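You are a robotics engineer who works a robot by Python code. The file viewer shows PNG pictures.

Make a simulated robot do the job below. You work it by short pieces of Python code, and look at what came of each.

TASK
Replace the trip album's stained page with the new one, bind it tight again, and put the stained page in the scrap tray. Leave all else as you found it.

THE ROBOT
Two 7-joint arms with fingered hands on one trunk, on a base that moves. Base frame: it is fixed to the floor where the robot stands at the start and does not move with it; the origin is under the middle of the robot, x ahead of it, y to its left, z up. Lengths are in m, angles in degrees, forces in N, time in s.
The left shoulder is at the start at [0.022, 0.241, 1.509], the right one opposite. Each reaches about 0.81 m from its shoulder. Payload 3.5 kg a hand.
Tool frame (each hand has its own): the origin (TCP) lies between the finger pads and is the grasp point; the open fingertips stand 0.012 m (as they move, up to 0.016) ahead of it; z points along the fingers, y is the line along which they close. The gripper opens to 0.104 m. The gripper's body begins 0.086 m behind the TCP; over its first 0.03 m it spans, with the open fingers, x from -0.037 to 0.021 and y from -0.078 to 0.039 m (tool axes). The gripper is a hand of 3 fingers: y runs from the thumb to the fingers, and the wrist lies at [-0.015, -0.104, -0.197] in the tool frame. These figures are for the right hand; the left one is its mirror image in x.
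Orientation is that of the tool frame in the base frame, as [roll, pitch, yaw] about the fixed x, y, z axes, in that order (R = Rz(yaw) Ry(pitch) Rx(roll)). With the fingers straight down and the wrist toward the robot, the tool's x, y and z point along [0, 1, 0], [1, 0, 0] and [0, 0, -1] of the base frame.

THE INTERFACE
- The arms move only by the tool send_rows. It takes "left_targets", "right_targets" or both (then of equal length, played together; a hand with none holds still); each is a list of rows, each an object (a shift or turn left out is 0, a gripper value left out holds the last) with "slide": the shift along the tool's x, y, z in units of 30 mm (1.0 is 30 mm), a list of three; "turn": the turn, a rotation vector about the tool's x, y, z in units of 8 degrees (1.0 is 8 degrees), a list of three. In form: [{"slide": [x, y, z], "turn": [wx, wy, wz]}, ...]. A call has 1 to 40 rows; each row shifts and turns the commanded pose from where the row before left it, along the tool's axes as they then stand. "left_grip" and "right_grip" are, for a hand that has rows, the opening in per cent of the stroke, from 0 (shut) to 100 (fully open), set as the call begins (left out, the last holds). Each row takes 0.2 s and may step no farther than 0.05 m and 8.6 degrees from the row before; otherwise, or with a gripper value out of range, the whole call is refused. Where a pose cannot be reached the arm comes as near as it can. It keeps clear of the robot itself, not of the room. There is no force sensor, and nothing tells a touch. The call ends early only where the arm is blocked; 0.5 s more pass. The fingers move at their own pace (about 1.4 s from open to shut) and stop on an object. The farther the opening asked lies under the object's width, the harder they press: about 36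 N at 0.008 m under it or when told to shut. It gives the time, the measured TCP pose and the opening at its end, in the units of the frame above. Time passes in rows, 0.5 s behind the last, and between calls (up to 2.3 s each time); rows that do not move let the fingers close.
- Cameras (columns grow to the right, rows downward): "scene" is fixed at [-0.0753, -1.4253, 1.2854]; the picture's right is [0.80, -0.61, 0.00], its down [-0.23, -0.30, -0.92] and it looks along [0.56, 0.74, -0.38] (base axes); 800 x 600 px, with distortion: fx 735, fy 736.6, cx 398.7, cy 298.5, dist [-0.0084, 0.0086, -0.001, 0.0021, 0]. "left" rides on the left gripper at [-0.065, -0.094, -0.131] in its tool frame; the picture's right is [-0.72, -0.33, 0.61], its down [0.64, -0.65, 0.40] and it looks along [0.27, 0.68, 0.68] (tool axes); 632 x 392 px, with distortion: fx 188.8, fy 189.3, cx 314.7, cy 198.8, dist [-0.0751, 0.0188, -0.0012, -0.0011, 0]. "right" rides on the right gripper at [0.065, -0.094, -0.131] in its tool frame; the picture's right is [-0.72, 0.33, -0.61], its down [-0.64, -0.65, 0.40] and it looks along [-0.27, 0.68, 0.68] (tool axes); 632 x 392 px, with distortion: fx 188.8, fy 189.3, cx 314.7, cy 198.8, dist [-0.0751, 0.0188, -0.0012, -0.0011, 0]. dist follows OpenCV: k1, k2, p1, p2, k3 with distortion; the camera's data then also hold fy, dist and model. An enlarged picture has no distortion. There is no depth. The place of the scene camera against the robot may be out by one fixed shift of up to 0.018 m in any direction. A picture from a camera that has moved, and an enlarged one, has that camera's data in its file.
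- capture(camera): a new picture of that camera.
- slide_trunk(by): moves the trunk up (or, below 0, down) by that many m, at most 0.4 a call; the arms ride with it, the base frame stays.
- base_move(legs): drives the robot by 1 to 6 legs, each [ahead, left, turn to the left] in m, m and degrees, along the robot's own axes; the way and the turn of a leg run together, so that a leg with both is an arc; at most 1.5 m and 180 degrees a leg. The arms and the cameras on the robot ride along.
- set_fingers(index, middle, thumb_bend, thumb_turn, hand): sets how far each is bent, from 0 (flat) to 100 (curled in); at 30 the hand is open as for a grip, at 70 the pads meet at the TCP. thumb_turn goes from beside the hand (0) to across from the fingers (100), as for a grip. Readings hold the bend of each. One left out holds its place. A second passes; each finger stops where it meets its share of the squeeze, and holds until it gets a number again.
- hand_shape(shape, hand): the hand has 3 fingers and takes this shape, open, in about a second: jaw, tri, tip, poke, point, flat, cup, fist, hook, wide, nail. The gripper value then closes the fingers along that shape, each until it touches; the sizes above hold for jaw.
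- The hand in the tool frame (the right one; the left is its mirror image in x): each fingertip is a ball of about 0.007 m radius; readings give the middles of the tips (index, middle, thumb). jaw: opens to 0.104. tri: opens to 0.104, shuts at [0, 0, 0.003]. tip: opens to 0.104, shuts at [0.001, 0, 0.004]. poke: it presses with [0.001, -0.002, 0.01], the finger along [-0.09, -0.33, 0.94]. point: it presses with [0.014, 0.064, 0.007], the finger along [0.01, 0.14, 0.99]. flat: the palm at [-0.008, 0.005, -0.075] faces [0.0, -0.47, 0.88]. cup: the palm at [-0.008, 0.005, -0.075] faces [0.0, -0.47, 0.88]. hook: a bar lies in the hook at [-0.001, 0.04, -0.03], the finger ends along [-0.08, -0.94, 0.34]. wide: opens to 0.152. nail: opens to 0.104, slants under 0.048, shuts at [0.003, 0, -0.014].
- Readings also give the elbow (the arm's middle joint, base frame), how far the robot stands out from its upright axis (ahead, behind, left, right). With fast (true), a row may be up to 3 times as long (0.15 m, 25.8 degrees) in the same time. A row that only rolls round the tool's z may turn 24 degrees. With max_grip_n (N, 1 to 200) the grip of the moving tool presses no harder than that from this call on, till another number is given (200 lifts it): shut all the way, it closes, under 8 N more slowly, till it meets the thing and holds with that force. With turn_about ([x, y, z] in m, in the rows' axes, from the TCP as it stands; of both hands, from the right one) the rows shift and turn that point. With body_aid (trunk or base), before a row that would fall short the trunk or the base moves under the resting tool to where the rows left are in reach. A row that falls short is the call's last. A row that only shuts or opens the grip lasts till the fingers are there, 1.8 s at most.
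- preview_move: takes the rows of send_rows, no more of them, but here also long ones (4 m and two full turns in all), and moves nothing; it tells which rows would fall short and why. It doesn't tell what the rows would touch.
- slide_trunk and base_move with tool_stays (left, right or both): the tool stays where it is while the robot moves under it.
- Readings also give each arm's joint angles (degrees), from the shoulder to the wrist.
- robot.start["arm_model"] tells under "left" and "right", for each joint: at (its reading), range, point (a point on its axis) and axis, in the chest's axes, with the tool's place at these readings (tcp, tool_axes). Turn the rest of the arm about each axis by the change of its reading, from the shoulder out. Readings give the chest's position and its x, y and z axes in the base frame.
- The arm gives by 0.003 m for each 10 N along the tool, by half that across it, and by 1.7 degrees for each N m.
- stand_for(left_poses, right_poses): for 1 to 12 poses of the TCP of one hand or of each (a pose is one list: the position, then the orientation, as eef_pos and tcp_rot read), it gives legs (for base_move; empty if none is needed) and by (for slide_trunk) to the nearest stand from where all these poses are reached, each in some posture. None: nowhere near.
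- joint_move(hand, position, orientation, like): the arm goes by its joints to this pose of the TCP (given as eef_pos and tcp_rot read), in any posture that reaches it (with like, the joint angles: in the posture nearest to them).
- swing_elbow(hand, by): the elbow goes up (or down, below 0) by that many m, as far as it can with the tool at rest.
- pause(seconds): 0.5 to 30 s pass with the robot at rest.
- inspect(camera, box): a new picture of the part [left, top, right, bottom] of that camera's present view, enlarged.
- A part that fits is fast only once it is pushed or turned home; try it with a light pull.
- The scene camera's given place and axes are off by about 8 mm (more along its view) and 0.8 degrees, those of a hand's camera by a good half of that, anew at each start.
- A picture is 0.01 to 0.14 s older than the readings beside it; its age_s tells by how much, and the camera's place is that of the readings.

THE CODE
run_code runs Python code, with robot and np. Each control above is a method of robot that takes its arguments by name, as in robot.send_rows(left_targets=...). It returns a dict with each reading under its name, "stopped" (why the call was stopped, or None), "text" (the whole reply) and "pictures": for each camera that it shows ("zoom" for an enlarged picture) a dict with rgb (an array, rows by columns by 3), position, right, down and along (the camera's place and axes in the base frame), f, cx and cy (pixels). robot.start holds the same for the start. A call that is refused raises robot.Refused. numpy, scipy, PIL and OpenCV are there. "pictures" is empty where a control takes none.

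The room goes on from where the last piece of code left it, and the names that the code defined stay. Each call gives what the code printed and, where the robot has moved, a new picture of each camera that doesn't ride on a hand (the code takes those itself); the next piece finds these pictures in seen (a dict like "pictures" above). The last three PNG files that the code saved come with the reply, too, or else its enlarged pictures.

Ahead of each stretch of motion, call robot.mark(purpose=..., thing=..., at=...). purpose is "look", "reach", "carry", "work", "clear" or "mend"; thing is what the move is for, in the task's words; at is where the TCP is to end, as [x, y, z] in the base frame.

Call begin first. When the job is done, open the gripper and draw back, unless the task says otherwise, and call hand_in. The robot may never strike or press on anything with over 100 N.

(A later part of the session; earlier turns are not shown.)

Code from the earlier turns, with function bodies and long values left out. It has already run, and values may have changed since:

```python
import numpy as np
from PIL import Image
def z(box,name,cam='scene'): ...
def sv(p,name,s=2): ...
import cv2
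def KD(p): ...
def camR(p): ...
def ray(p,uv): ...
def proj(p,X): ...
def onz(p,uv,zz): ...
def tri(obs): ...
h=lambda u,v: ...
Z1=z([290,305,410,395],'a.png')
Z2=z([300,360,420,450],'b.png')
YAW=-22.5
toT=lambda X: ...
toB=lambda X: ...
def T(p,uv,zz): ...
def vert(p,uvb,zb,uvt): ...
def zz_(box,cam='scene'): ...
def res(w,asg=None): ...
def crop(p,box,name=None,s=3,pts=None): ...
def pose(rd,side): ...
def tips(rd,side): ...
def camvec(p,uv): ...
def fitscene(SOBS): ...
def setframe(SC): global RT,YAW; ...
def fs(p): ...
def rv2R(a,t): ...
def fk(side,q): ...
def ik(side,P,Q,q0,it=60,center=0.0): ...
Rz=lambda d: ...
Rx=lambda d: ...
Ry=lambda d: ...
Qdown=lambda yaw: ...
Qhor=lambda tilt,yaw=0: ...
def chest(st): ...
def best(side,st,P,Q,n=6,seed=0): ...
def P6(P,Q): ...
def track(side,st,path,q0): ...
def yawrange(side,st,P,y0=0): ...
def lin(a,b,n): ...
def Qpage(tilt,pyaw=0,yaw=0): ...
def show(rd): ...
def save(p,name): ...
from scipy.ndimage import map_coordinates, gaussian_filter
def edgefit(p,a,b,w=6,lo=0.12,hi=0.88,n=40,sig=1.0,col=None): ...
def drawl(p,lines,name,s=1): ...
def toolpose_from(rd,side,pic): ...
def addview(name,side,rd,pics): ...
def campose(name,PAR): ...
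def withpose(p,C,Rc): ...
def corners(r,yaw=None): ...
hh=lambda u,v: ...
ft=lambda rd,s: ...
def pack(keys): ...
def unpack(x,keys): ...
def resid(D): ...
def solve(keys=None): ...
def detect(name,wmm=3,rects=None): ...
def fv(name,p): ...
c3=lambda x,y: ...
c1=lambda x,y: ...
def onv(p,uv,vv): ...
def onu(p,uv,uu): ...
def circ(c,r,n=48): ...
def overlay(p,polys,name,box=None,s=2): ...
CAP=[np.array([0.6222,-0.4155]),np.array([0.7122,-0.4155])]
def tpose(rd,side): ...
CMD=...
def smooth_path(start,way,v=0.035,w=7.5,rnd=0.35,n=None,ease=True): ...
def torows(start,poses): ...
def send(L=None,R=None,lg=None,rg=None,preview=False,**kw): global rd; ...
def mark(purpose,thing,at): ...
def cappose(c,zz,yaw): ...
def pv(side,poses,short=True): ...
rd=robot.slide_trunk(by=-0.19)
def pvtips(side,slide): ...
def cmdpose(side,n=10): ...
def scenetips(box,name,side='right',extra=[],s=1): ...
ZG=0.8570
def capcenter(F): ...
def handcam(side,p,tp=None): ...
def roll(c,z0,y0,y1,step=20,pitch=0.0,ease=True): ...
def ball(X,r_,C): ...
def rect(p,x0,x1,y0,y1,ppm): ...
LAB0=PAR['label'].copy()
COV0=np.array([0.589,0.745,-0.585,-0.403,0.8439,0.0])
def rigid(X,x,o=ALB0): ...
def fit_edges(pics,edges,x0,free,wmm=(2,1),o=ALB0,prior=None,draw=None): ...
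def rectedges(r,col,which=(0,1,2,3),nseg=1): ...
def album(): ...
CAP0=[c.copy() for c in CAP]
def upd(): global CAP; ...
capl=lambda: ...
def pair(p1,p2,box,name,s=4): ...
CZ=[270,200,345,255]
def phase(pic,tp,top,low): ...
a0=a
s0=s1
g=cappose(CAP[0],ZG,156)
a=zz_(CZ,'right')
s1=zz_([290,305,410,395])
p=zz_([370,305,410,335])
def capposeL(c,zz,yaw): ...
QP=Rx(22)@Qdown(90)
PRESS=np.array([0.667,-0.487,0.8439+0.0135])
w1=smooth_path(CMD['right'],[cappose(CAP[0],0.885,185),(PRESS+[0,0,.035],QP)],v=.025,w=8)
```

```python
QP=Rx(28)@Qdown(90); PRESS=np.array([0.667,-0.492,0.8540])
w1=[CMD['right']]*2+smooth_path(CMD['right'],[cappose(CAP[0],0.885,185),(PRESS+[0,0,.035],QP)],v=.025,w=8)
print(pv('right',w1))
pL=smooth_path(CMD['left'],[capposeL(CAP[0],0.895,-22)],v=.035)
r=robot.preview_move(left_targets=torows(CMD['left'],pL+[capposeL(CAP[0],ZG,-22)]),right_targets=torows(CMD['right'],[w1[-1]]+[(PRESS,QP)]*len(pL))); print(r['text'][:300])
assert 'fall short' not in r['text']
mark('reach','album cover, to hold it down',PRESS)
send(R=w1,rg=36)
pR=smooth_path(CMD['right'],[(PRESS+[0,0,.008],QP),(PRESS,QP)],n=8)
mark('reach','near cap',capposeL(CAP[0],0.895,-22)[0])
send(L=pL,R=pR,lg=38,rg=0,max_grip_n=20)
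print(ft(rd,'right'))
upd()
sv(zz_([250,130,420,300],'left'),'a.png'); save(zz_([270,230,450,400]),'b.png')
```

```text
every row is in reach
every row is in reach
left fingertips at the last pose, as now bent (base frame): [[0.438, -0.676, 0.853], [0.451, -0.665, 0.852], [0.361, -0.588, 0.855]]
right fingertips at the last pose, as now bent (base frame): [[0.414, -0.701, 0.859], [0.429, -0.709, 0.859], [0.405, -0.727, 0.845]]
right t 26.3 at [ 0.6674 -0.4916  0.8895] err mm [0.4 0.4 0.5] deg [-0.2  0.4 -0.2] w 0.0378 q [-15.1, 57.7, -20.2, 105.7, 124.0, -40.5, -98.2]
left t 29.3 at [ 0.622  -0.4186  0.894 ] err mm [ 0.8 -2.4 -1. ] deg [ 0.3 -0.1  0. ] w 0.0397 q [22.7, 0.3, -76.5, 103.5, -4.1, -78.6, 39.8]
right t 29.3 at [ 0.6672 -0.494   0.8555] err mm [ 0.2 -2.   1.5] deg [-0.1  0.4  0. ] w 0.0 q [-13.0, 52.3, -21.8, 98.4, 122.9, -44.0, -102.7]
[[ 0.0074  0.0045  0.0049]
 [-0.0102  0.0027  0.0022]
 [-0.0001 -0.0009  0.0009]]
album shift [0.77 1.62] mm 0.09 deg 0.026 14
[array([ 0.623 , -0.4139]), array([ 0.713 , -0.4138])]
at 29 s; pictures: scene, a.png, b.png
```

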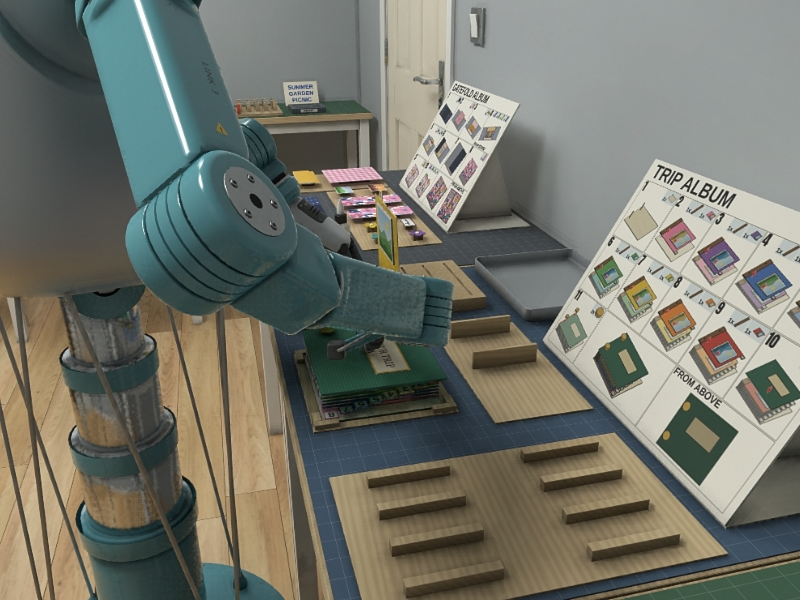

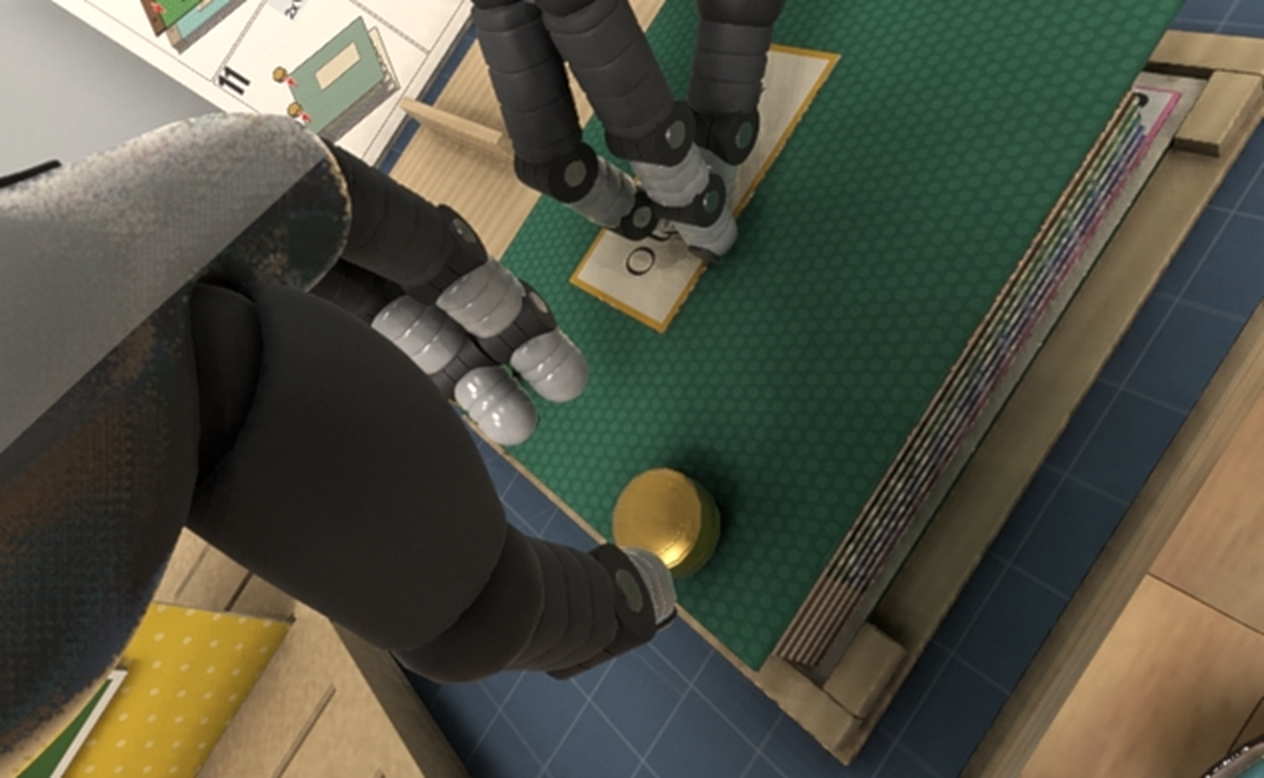

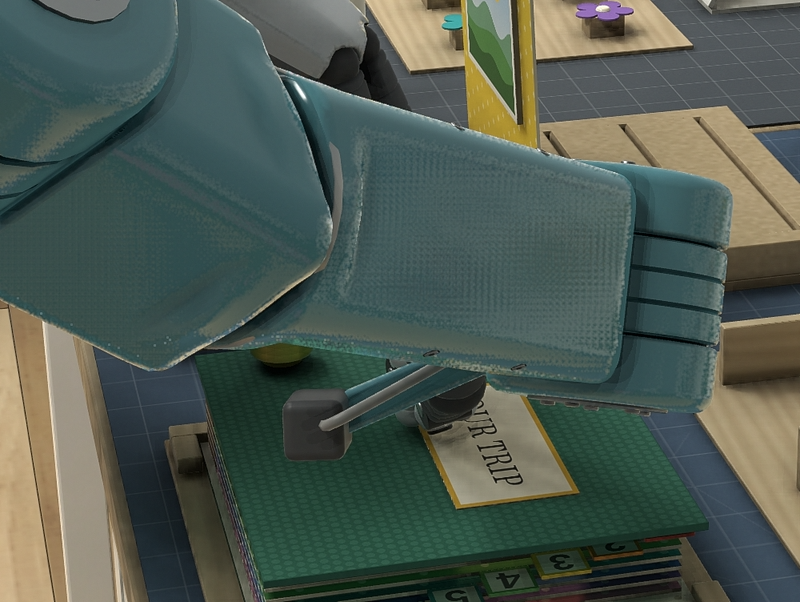

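```python
c=cmdpose('left'); print(c[0],CMD['left'][0],tpose(rd,'left')[0]); CMD['left']=c
La=zz_([250,130,420,300],'left'); Lb=zz_([295,200,400,290],'left')
print(toT(toolpose_from(rd,'left',La)[0]))
def goldmask(p):
    im=p['rgb'].astype(float); return (im[...,0]-im[...,2]>35)&(im[...,0]>im[...,1]*0.9)
CAPm=[rigid(np.array([*c,0.8439]),np.array([.0006,0,0,0,0,0]))[:2] for c in CAP0]
EC2=rectedges(COV0,(-.5,1,-.8),(1,2,3),3)
overlay(handcam('left',Lb),[circ([*CAPm[0],zz],.0125) for zz in (0.8573,0.8487)]+[corners(COV0+[.0006,.0006,0,0,0,0],YAW)[[0,1,2,3,0]]],'a.png')
Xj=toB(np.array([[0.5755,-0.597,.803],[0.5755,-0.3925,.803],[0.757,-0.3925,.803]]))
print(T(fs(Z1),(25,333),.803),T(fs(Z2),(93,486),.803))
overlay(handcam('left',La),[Xj,corners(COV0+[.0006,.0006,0,0,0,0],YAW)[[0,1,2,3,0]],corners(LAB0+[.0006,.0006,0,0,0,0],YAW)[[0,1,2,3,0]]],'b.png')
p=zz_([290,350,423,450]); overlay(fs(p),[corners(COV0+[.0006,.0006,0,0,0,0],YAW)[[0,1,2,3,0]],corners(LAB0+[.0006,.0006,0,0,0,0],YAW)[[0,1,2,3,0]]],'c.png',s=1.5)
```

```text
[ 0.6209 -0.4161  0.8946] [ 0.6212 -0.4162  0.895 ] [ 0.622  -0.4186  0.894 ]
[ 0.6224 -0.4183  0.8943]
[ 0.5766 -0.3933  0.803 ] [ 0.5763 -0.6002  0.803 ]
at 29 s; pictures: scene, a.png, b.png, c.png
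```

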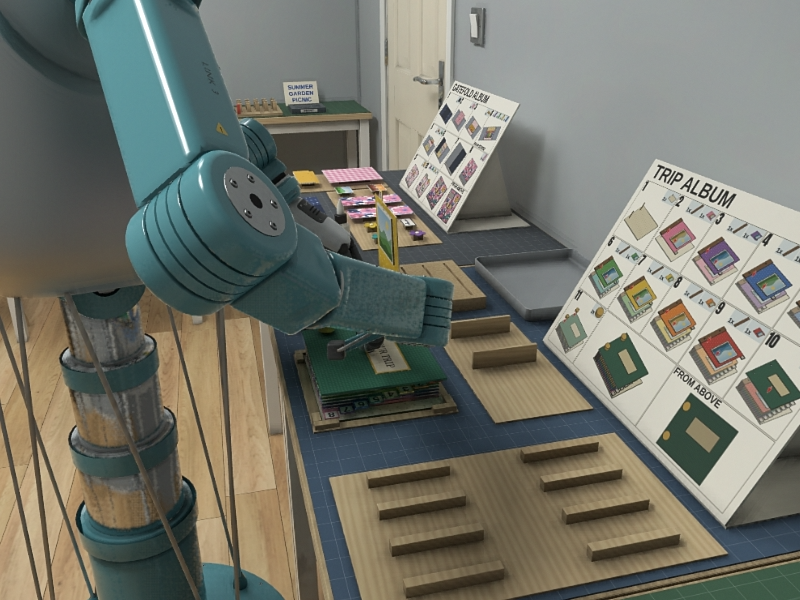

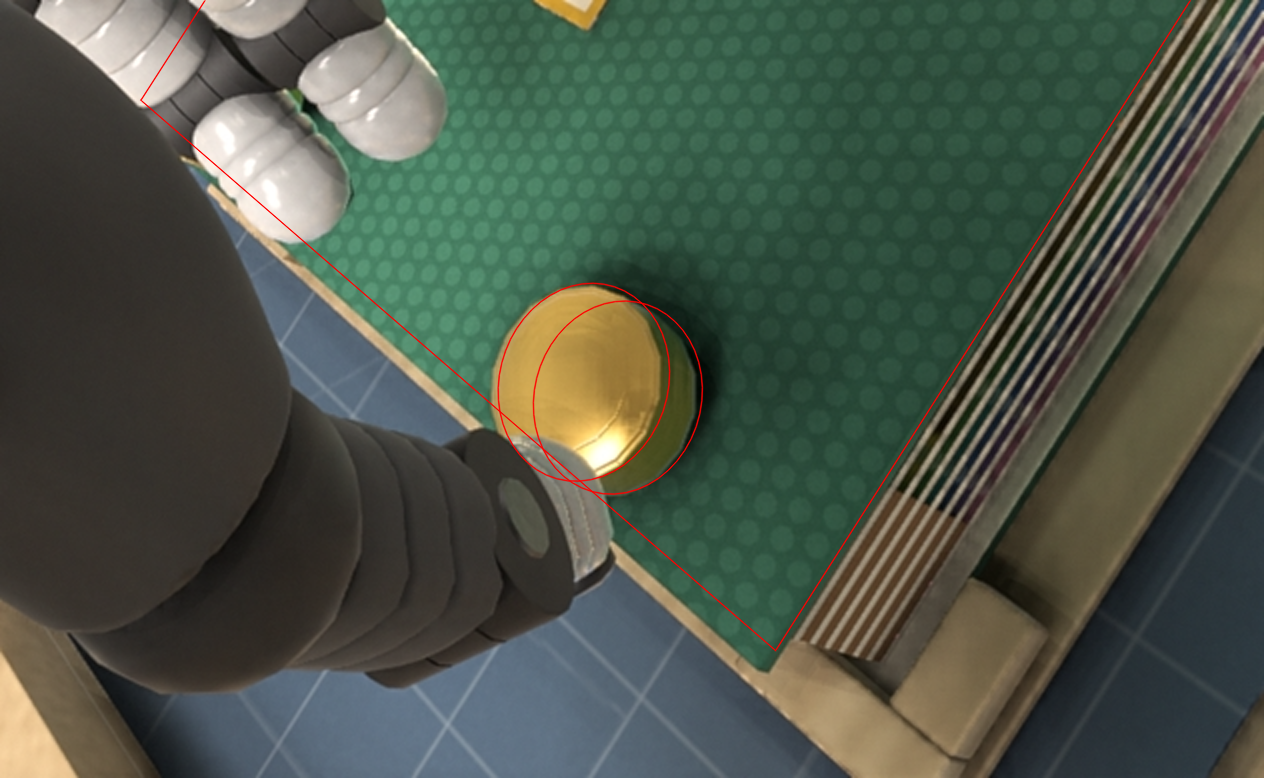

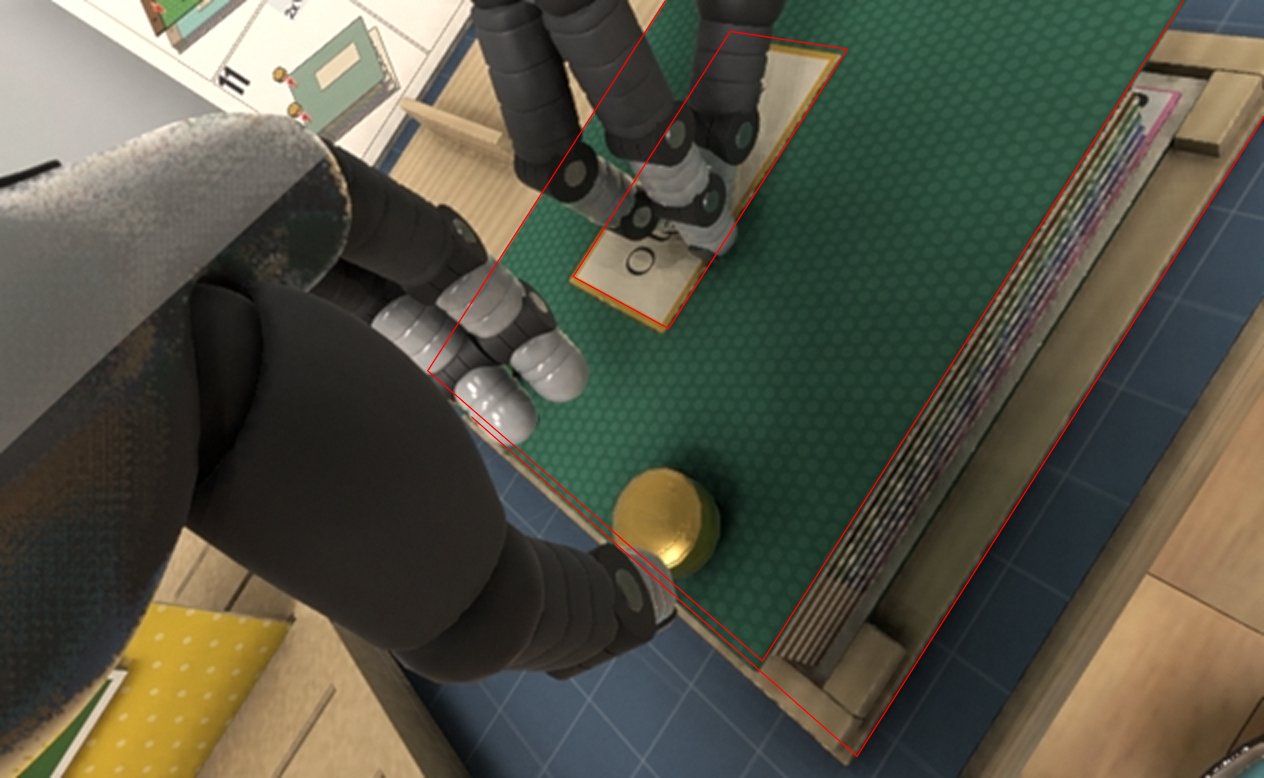

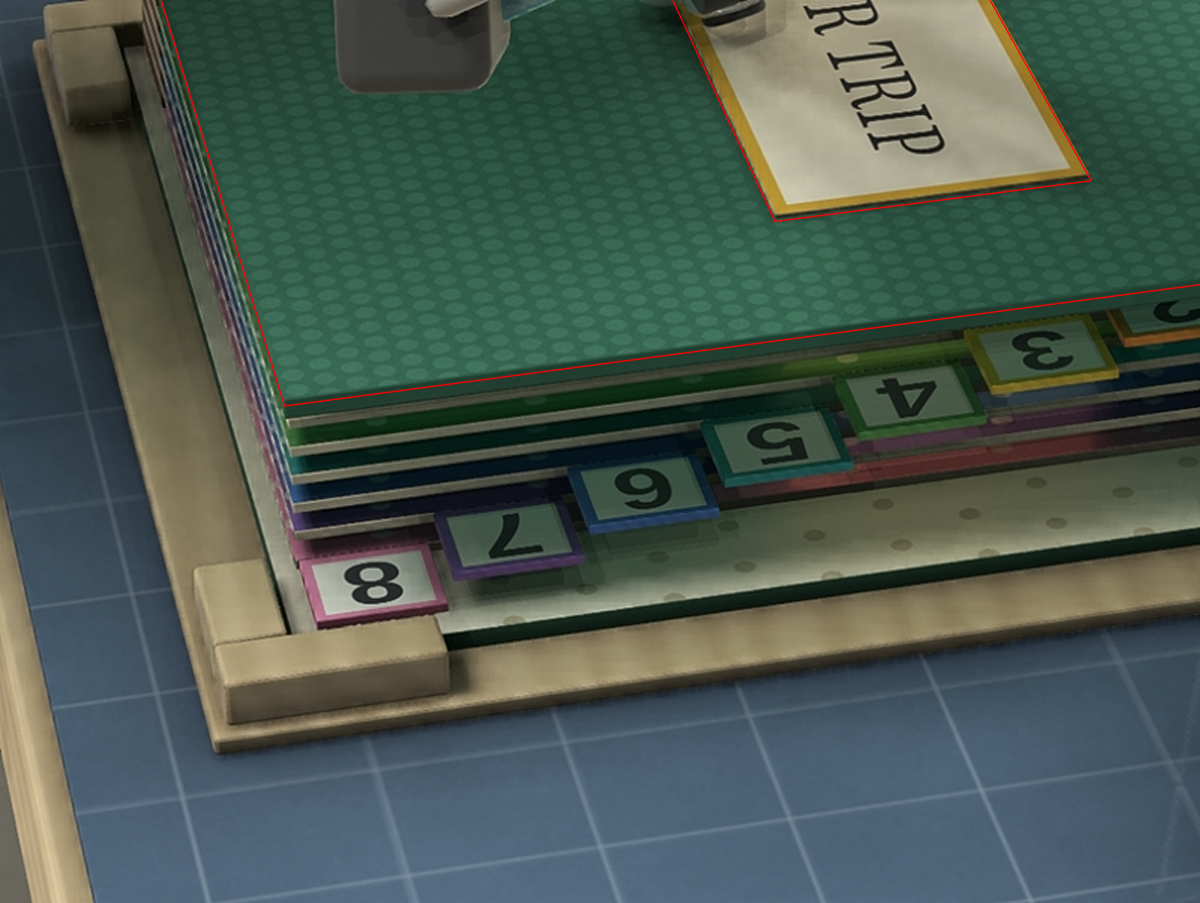

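```python
CAP=CAPm
g=capposeL(CAP[0],ZG,-22)
mark('reach','near cap',g[0])
PRESS2=PRESS-[0,0,.002]
send(L=smooth_path(CMD['left'],[g],v=.013),R=smooth_path(CMD['right'],[(PRESS2,QP)],n=3))
send(L=[g]*3,lg=14.5,max_grip_n=36)
print(ft(rd,'left'),capcenter(ft(rd,'left')))
LZ=[280,190,385,285]
b0=zz_(LZ,'left')
mark('work','near cap',g[0]+[0,0,.006])
send(L=[(g[0]+[0,0,.0015*k],g[1]) for k in range(1,5)])
print(ft(rd,'left'),tpose(rd,'right')[0]-PRESS2)
b1=zz_(LZ,'left'); pair(b0,b1,(150,0,632,389),'a.png',2)
save(zz_([280,310,413,410]),'b.png')
```

```text
left t 30.5 at [ 0.6213 -0.4168  0.8565] err mm [ 0.  -0.3 -0.5] deg [ 0.2 -0.1  0. ] w 0.0397 q [20.9, 1.3, -77.2, 97.7, -5.9, -71.3, 40.9]
right t 30.5 at [ 0.6667 -0.4941  0.8553] err mm [-0.3 -2.1  3.3] deg [-0.1  0.3  0. ] w 0.0 q [-13.1, 52.2, -21.6, 98.3, 122.9, -44.0, -102.9]
left t 32.3 at [ 0.62   -0.4186  0.857 ] err mm [-1.4 -2.1  0. ] deg [ 0.1 -0.  -0.1] w 0.0168 q [20.8, 1.3, -77.3, 97.8, -5.9, -71.3, 40.9]
[[-0.0074  0.0138  0.0029]
 [ 0.0106  0.0162  0.0039]
 [ 0.0004 -0.015   0.0018]] [0.0033 0.002  0.009 ]
left t 33.6 at [ 0.6195 -0.4172  0.8583] err mm [-1.8 -0.7 -4.7] deg [ 0.1  0.1 -0.4] w 0.0172 q [20.9, 1.4, -77.2, 98.3, -5.5, -71.7, 40.5]
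[[-0.0056  0.0147  0.0044]
 [ 0.0125  0.0162  0.003 ]
 [ 0.     -0.015   0.0022]] [-0.0003 -0.002   0.0032]
at 34 s; pictures: scene, a.png, b.png
```

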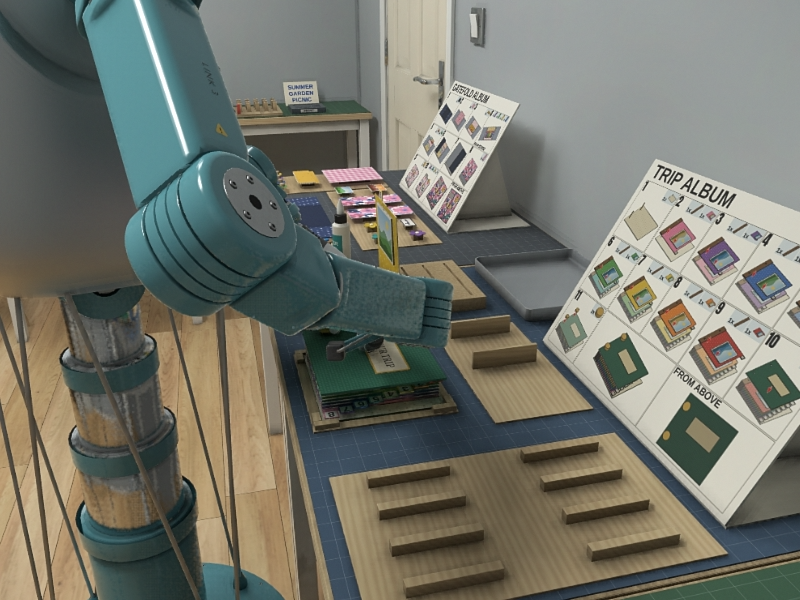

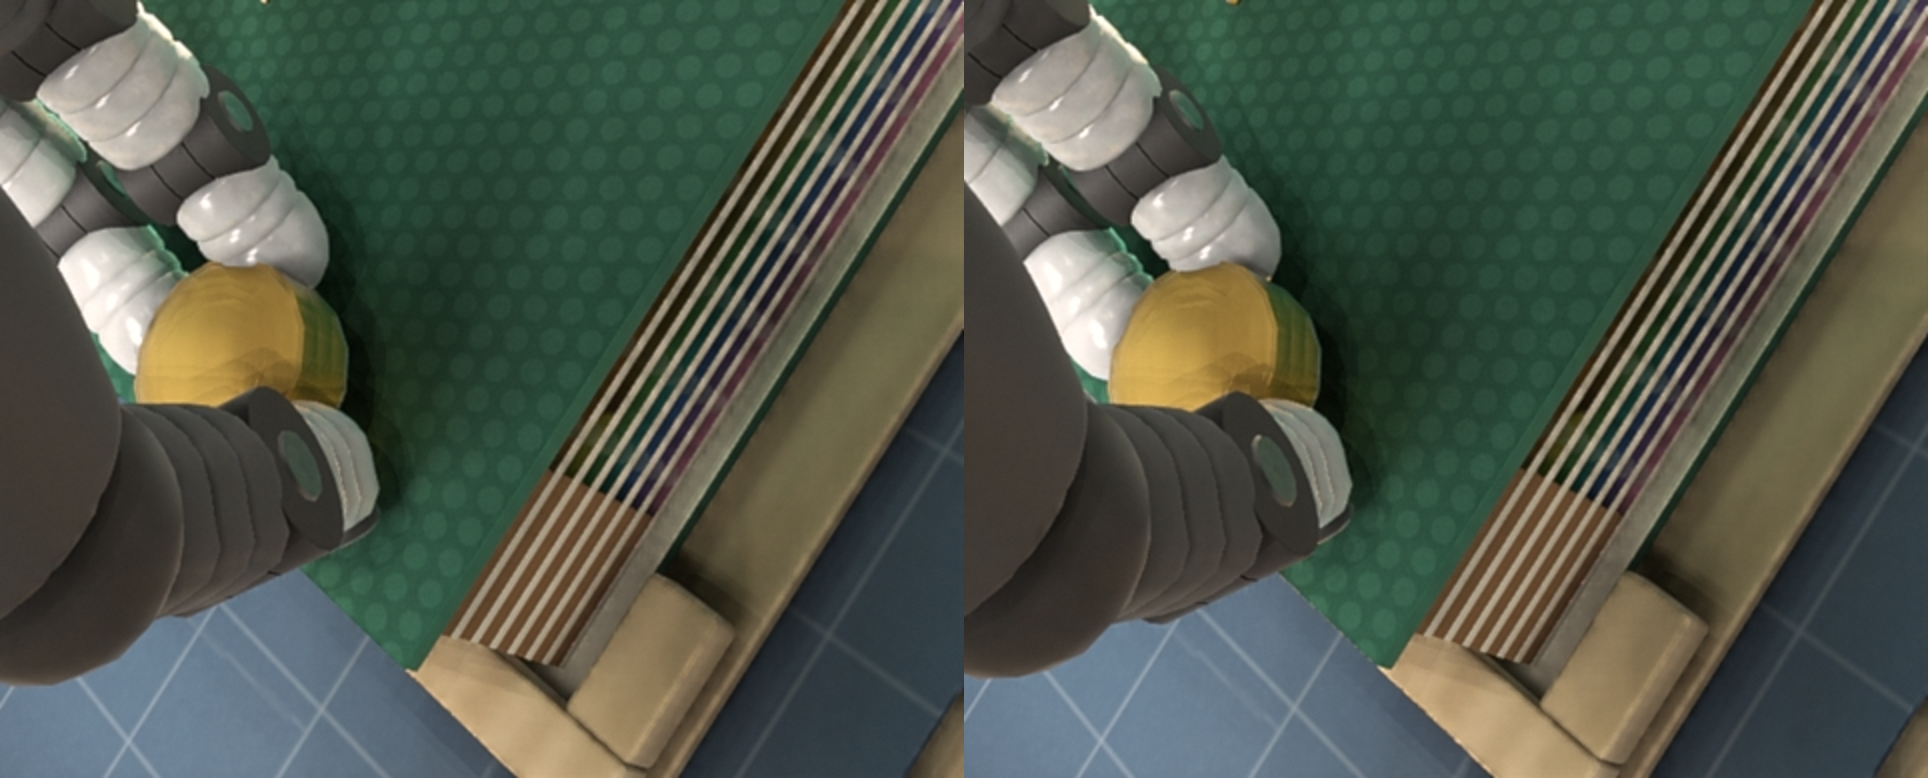

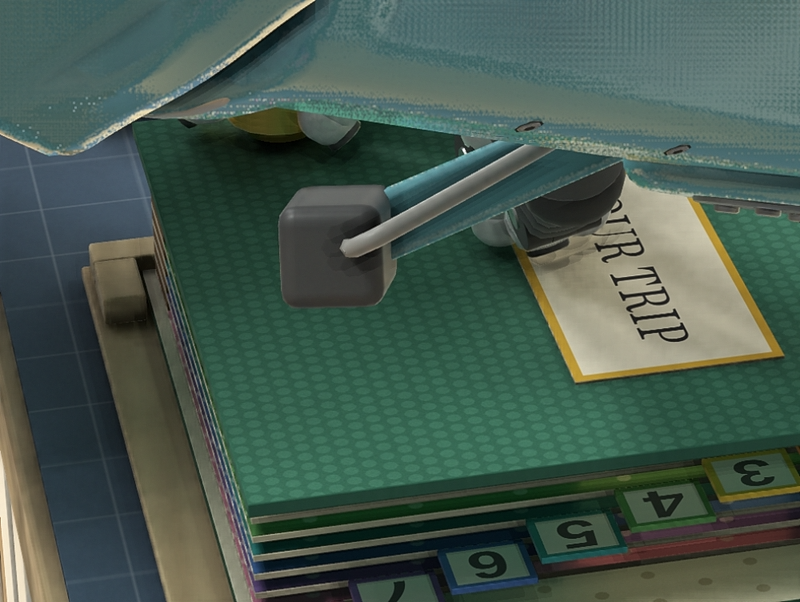

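```python
def towarp(pa,pb):
    """pb resampled into pa's pixel grid (same camera pose)"""
    H,W=pa['rgb'].shape[:2]; xs,ys=np.meshgrid(np.arange(W),np.arange(H))
    mx=((xs-pa['cx'])/pa['f']*pb['f']+pb['cx']).astype(np.float32); my=((ys-pa['cy'])/pa['f']*pb['f']+pb['cy']).astype(np.float32)
    return cv2.remap(pb['rgb'],mx,my,cv2.INTER_CUBIC)
def shift(A,B,box,m=14):
    g=lambda I:(lambda x:x-gaussian_filter(x,6))(I.astype(np.float32).mean(2))
    a=g(A)[box[1]:box[3],box[0]:box[2]]; b=g(B)[box[1]-m:box[3]+m,box[0]-m:box[2]+m]
    c=cv2.matchTemplate(b,a,cv2.TM_CCOEFF_NORMED); j,i=np.unravel_index(c[1:-1,1:-1].argmax(),c[1:-1,1:-1].shape); i+=1;j+=1
    sub=lambda a,b,c:.5*(a-c)/(a-2*b+c)
    return np.round([i-m+sub(*c[j,i-1:i+2]),j-m+sub(*c[j-1:j+2,i]),c[j,i]],2)
pn=zz_([280,310,413,410]); Bw=towarp(pn,p); Zw=towarp(pn,s1)
for n,box in [('jig',(85,270,130,330)),('cover near corner',(225,490,290,530)),('label',(560,330,680,390)),('stack',(160,260,215,330))]:
    print(n,shift(Bw,pn['rgb'],box))
im=Image.new('RGB',(1600,800)); im.paste(Image.fromarray(Zw).crop((70,100,370,400)).resize((800,800),Image.BICUBIC),(0,0)); im.paste(Image.fromarray(pn['rgb']).crop((70,100,370,400)).resize((800,800),Image.BICUBIC),(800,0)); im.save('a.png')
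Rr=robot.capture(camera='right')['pictures']['right']; sv(zz_([200,130,400,290],'right'),'b.png')
```

```text
jig [ 0.22 -0.36  0.93]
cover near corner [-0.85 -1.76  0.84]
label [-1.09 -0.74  0.97]
stack [ 0.03 -0.27  0.89]
at 34 s; pictures: a.png, b.png
```

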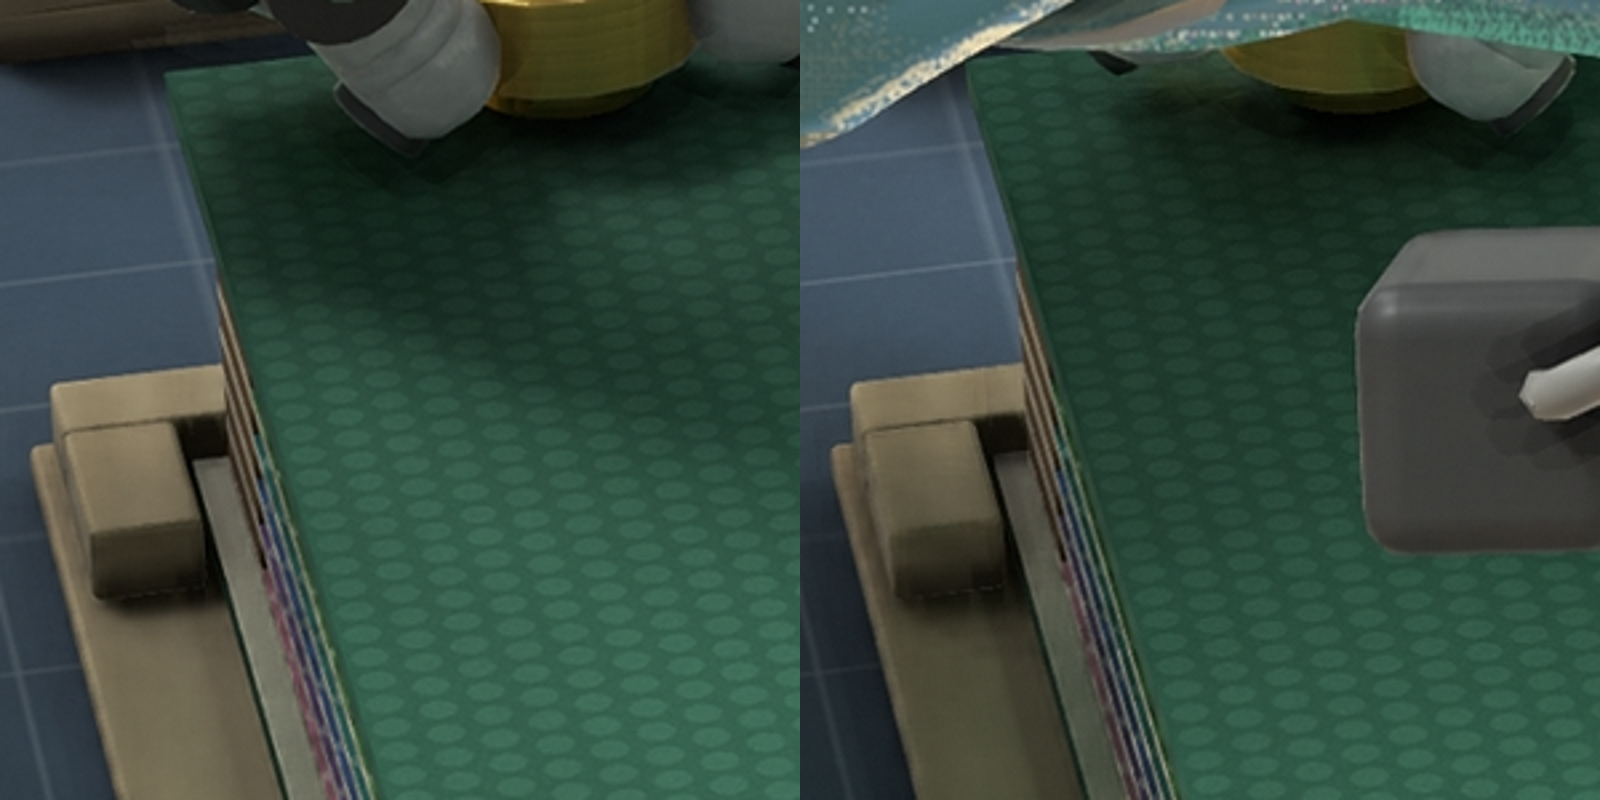

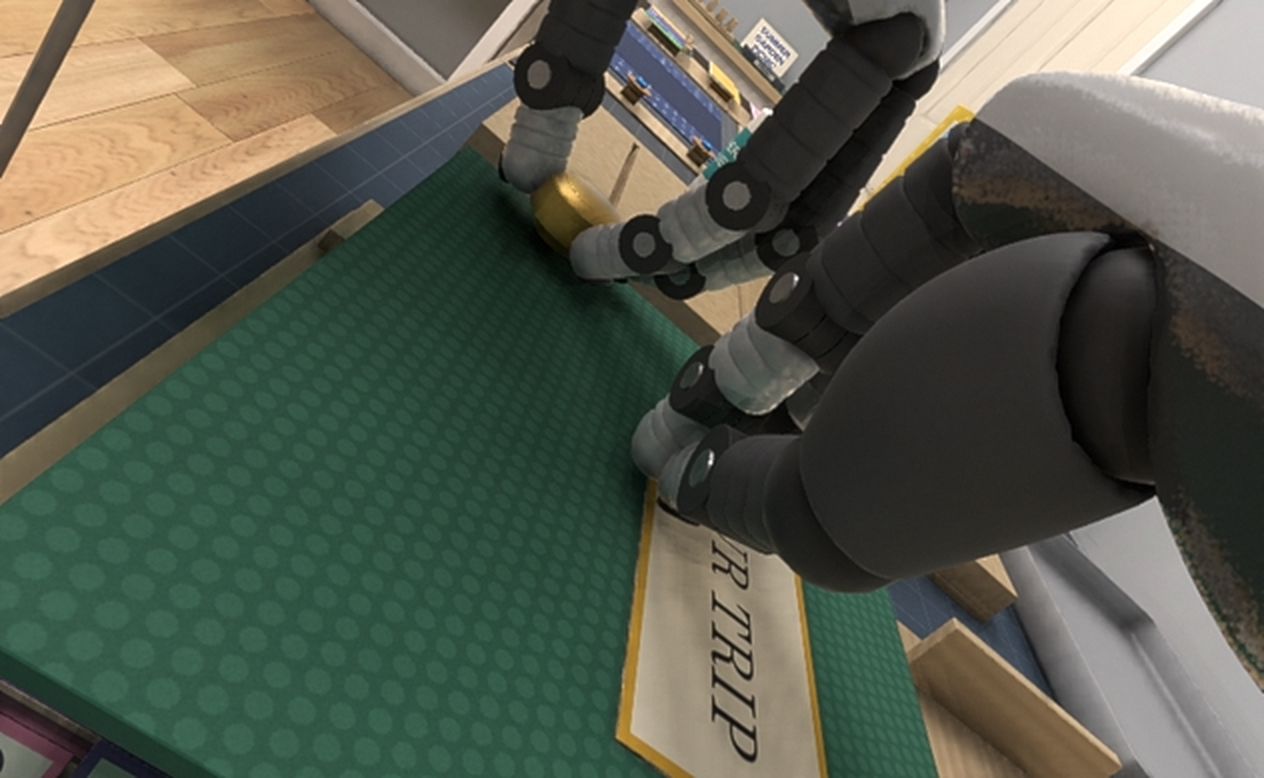

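```python
b0=b1
PRESS3=PRESS2-[0,0,.003]
mark('work','near cap',g[0]+[0,0,.010])
send(L=[(g[0]+[0,0,.006+.001*k],g[1]) for k in range(1,5)],R=[(PRESS2-[0,0,.0015],QP),(PRESS3,QP)])
print(ft(rd,'left'),ft(rd,'right'))
b1=zz_(LZ,'left'); pair(b0,b1,(150,0,632,389),'a.png',2)
pm=zz_([280,310,413,410]); pair(pn,pm,(70,100,370,400),'b.png',3)
```

```text
left t 34.8 at [ 0.6196 -0.4168  0.8615] err mm [-1.7 -0.3 -5.5] deg [ 0.3  0.1 -0.4] w 0.0172 q [21.0, 1.3, -77.0, 98.8, -5.3, -72.5, 40.3]
right t 34.8 at [ 0.6684 -0.4938  0.8543] err mm [ 1.4 -1.8  5.3] deg [-0.   0.4  0. ] w 0.0 q [-12.9, 51.8, -21.7, 97.8, 122.9, -44.3, -103.1]
[[-0.0056  0.0147  0.0044]
 [ 0.0109  0.0164  0.0042]
 [-0.0015 -0.0166  0.0025]] [[ 0.007   0.0046  0.005 ]
 [-0.0114  0.0033  0.0016]
 [-0.0007  0.0014  0.0001]]
at 35 s; pictures: scene, a.png, b.png
```

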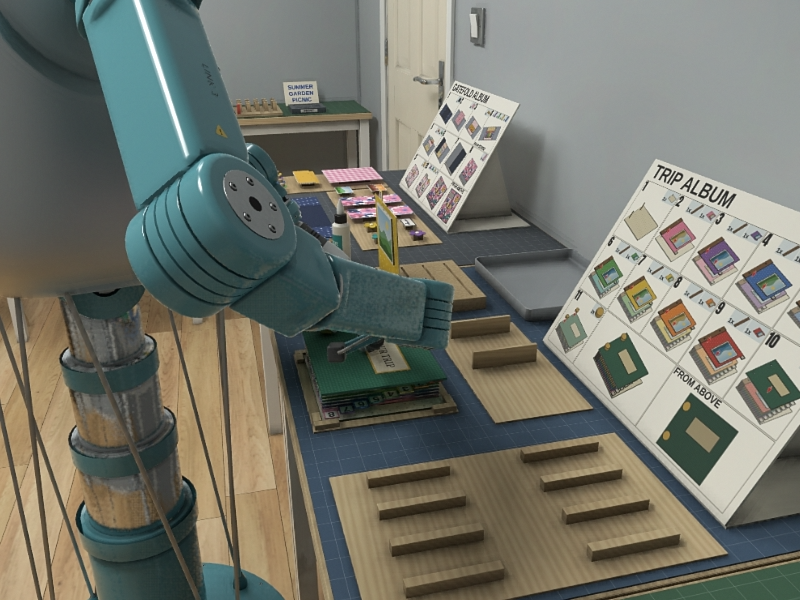

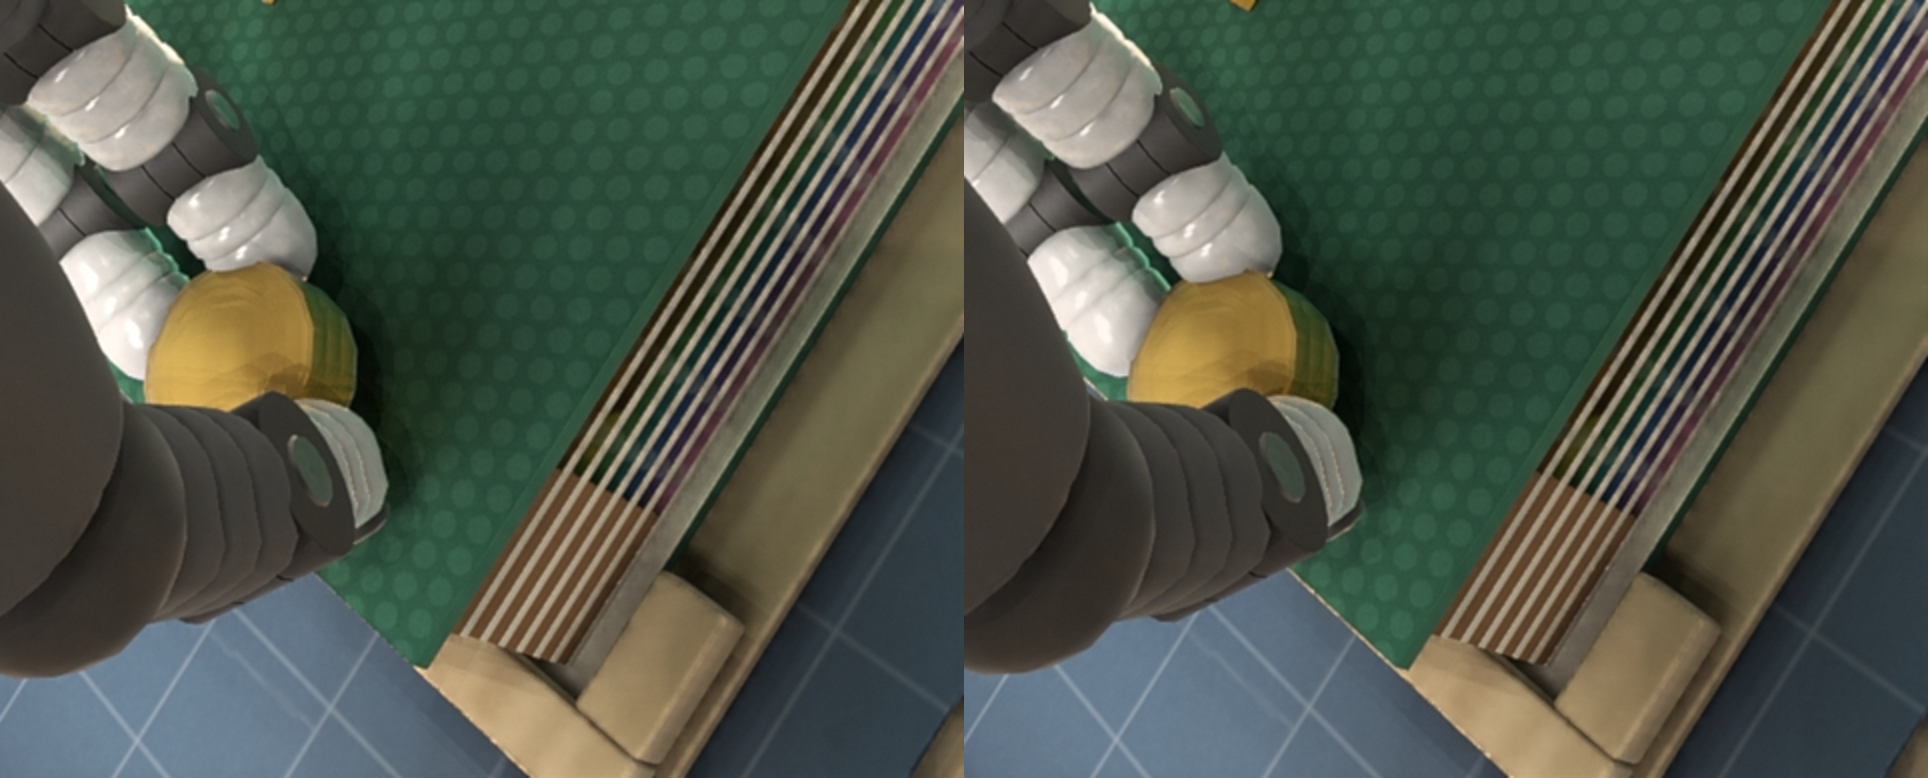

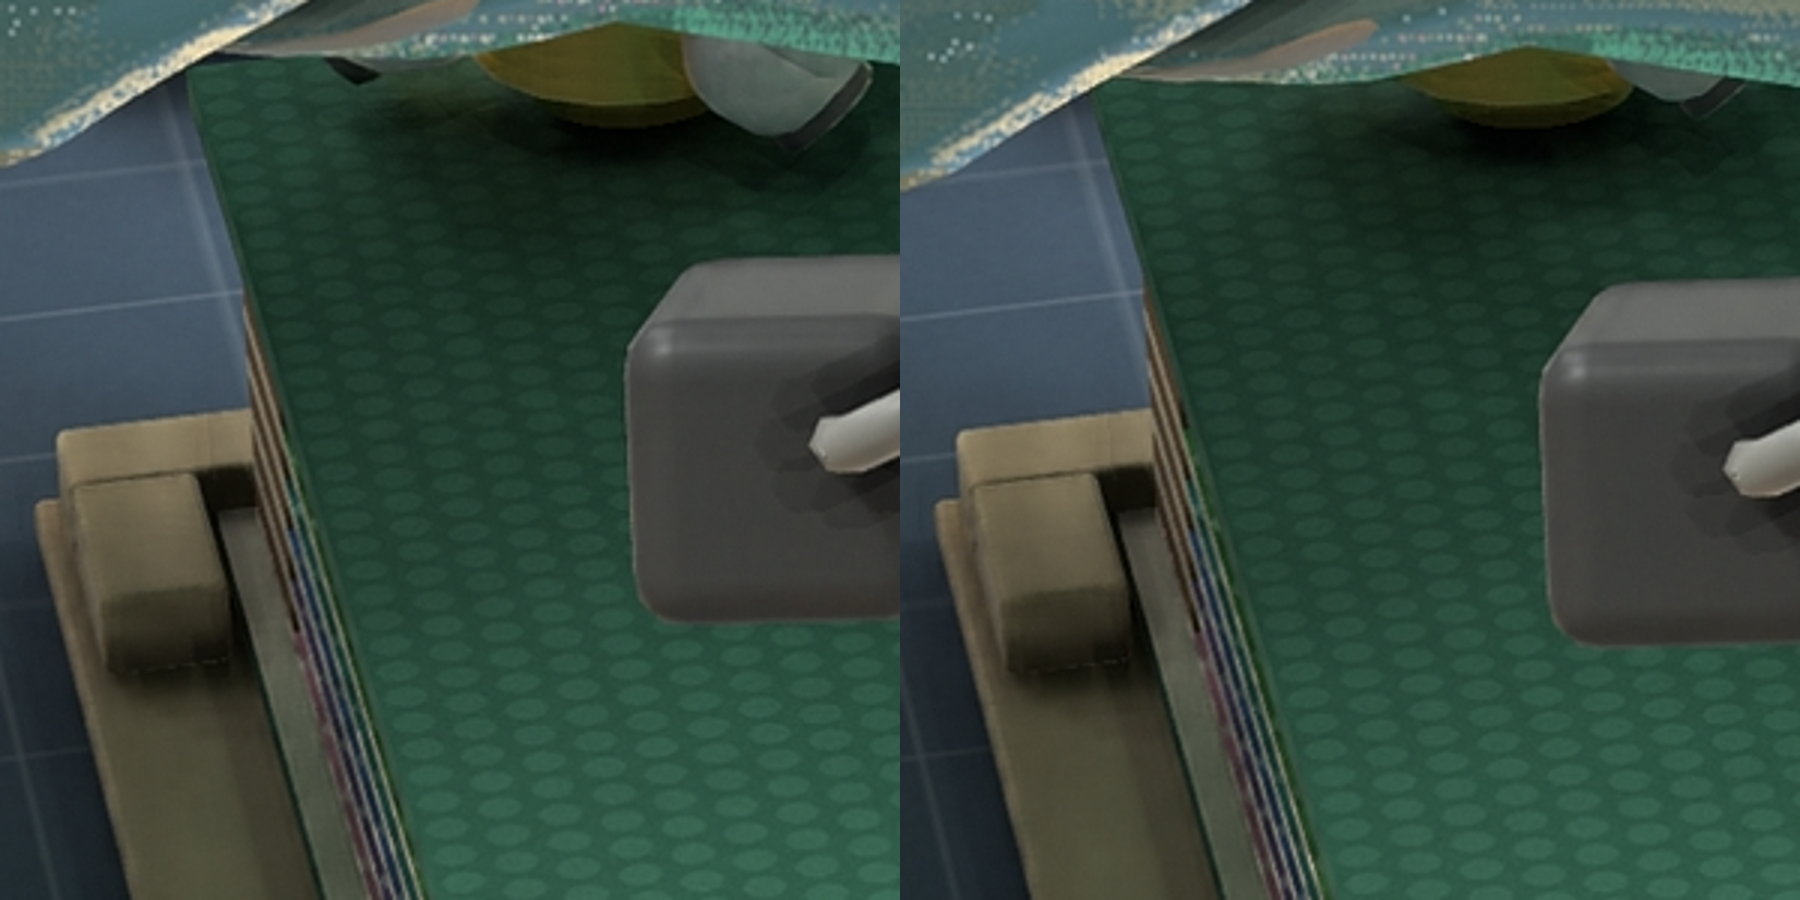

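```python
g=capposeL(CAP[0],ZG-0.0008,-22)
mark('mend','near cap',g[0])
send(L=[(g[0]+[0,0,.006],g[1]),(g[0]+[0,0,.002],g[1]),g],lg=26)
send(L=[g],lg=9,max_grip_n=60)
print(ft(rd,'left'),capcenter(ft(rd,'left')))
b0=zz_(LZ,'left')
PRESS4=PRESS3-[0,0,.003]
mark('work','near cap',g[0]+[0,0,.010])
send(L=[(g[0]+[0,0,.002*k],g[1]) for k in range(1,6)],R=[(PRESS3-[0,0,.001*k],QP) for k in range(1,4)])
print(ft(rd,'left'),ft(rd,'right'))
b1=zz_(LZ,'left'); pair(b0,b1,(150,0,632,389),'a.png',2)
pm=zz_([280,310,413,410]); pair(pn,pm,(70,100,370,400),'b.png',3)
```

```text
left t 35.9 at [ 0.6214 -0.4139  0.8566] err mm [0.  2.7 0.4] deg [-0.  -0.1 -0.2] w 0.0249 q [20.7, 1.6, -76.9, 98.0, -5.8, -71.1, 40.5]
left t 37.1 at [ 0.6201 -0.4159  0.8562] err mm [-1.2  0.6  0. ] deg [-0.  -0.1 -0.3] w 0.0142 q [20.7, 1.5, -77.0, 97.9, -5.7, -71.0, 40.6]
[[-0.0071  0.0152  0.0035]
 [ 0.0109  0.0145  0.0028]
 [-0.0007 -0.0148  0.0017]] [0.0014 0.002  0.0087]
left t 38.6 at [ 0.6186 -0.4169  0.859 ] err mm [-2.8 -0.4 -7.2] deg [ 0.2  0.2 -0.4] w 0.0143 q [21.5, 1.6, -77.7, 98.7, -5.0, -72.2, 41.0]
right t 38.6 at [ 0.6686 -0.4942  0.8539] err mm [ 1.6 -2.2  7.9] deg [0.2 0.3 0. ] w 0.0 q [-12.8, 51.8, -21.6, 97.7, 123.0, -44.6, -103.3]
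[[-0.0058  0.0163  0.0039]
 [ 0.0107  0.0151  0.0039]
 [ 0.0001 -0.0142  0.0021]] [[ 0.0065  0.0052  0.0053]
 [-0.0113  0.0041  0.0016]
 [ 0.0002  0.0023  0.0009]]
at 39 s; pictures: scene, a.png, b.png
```

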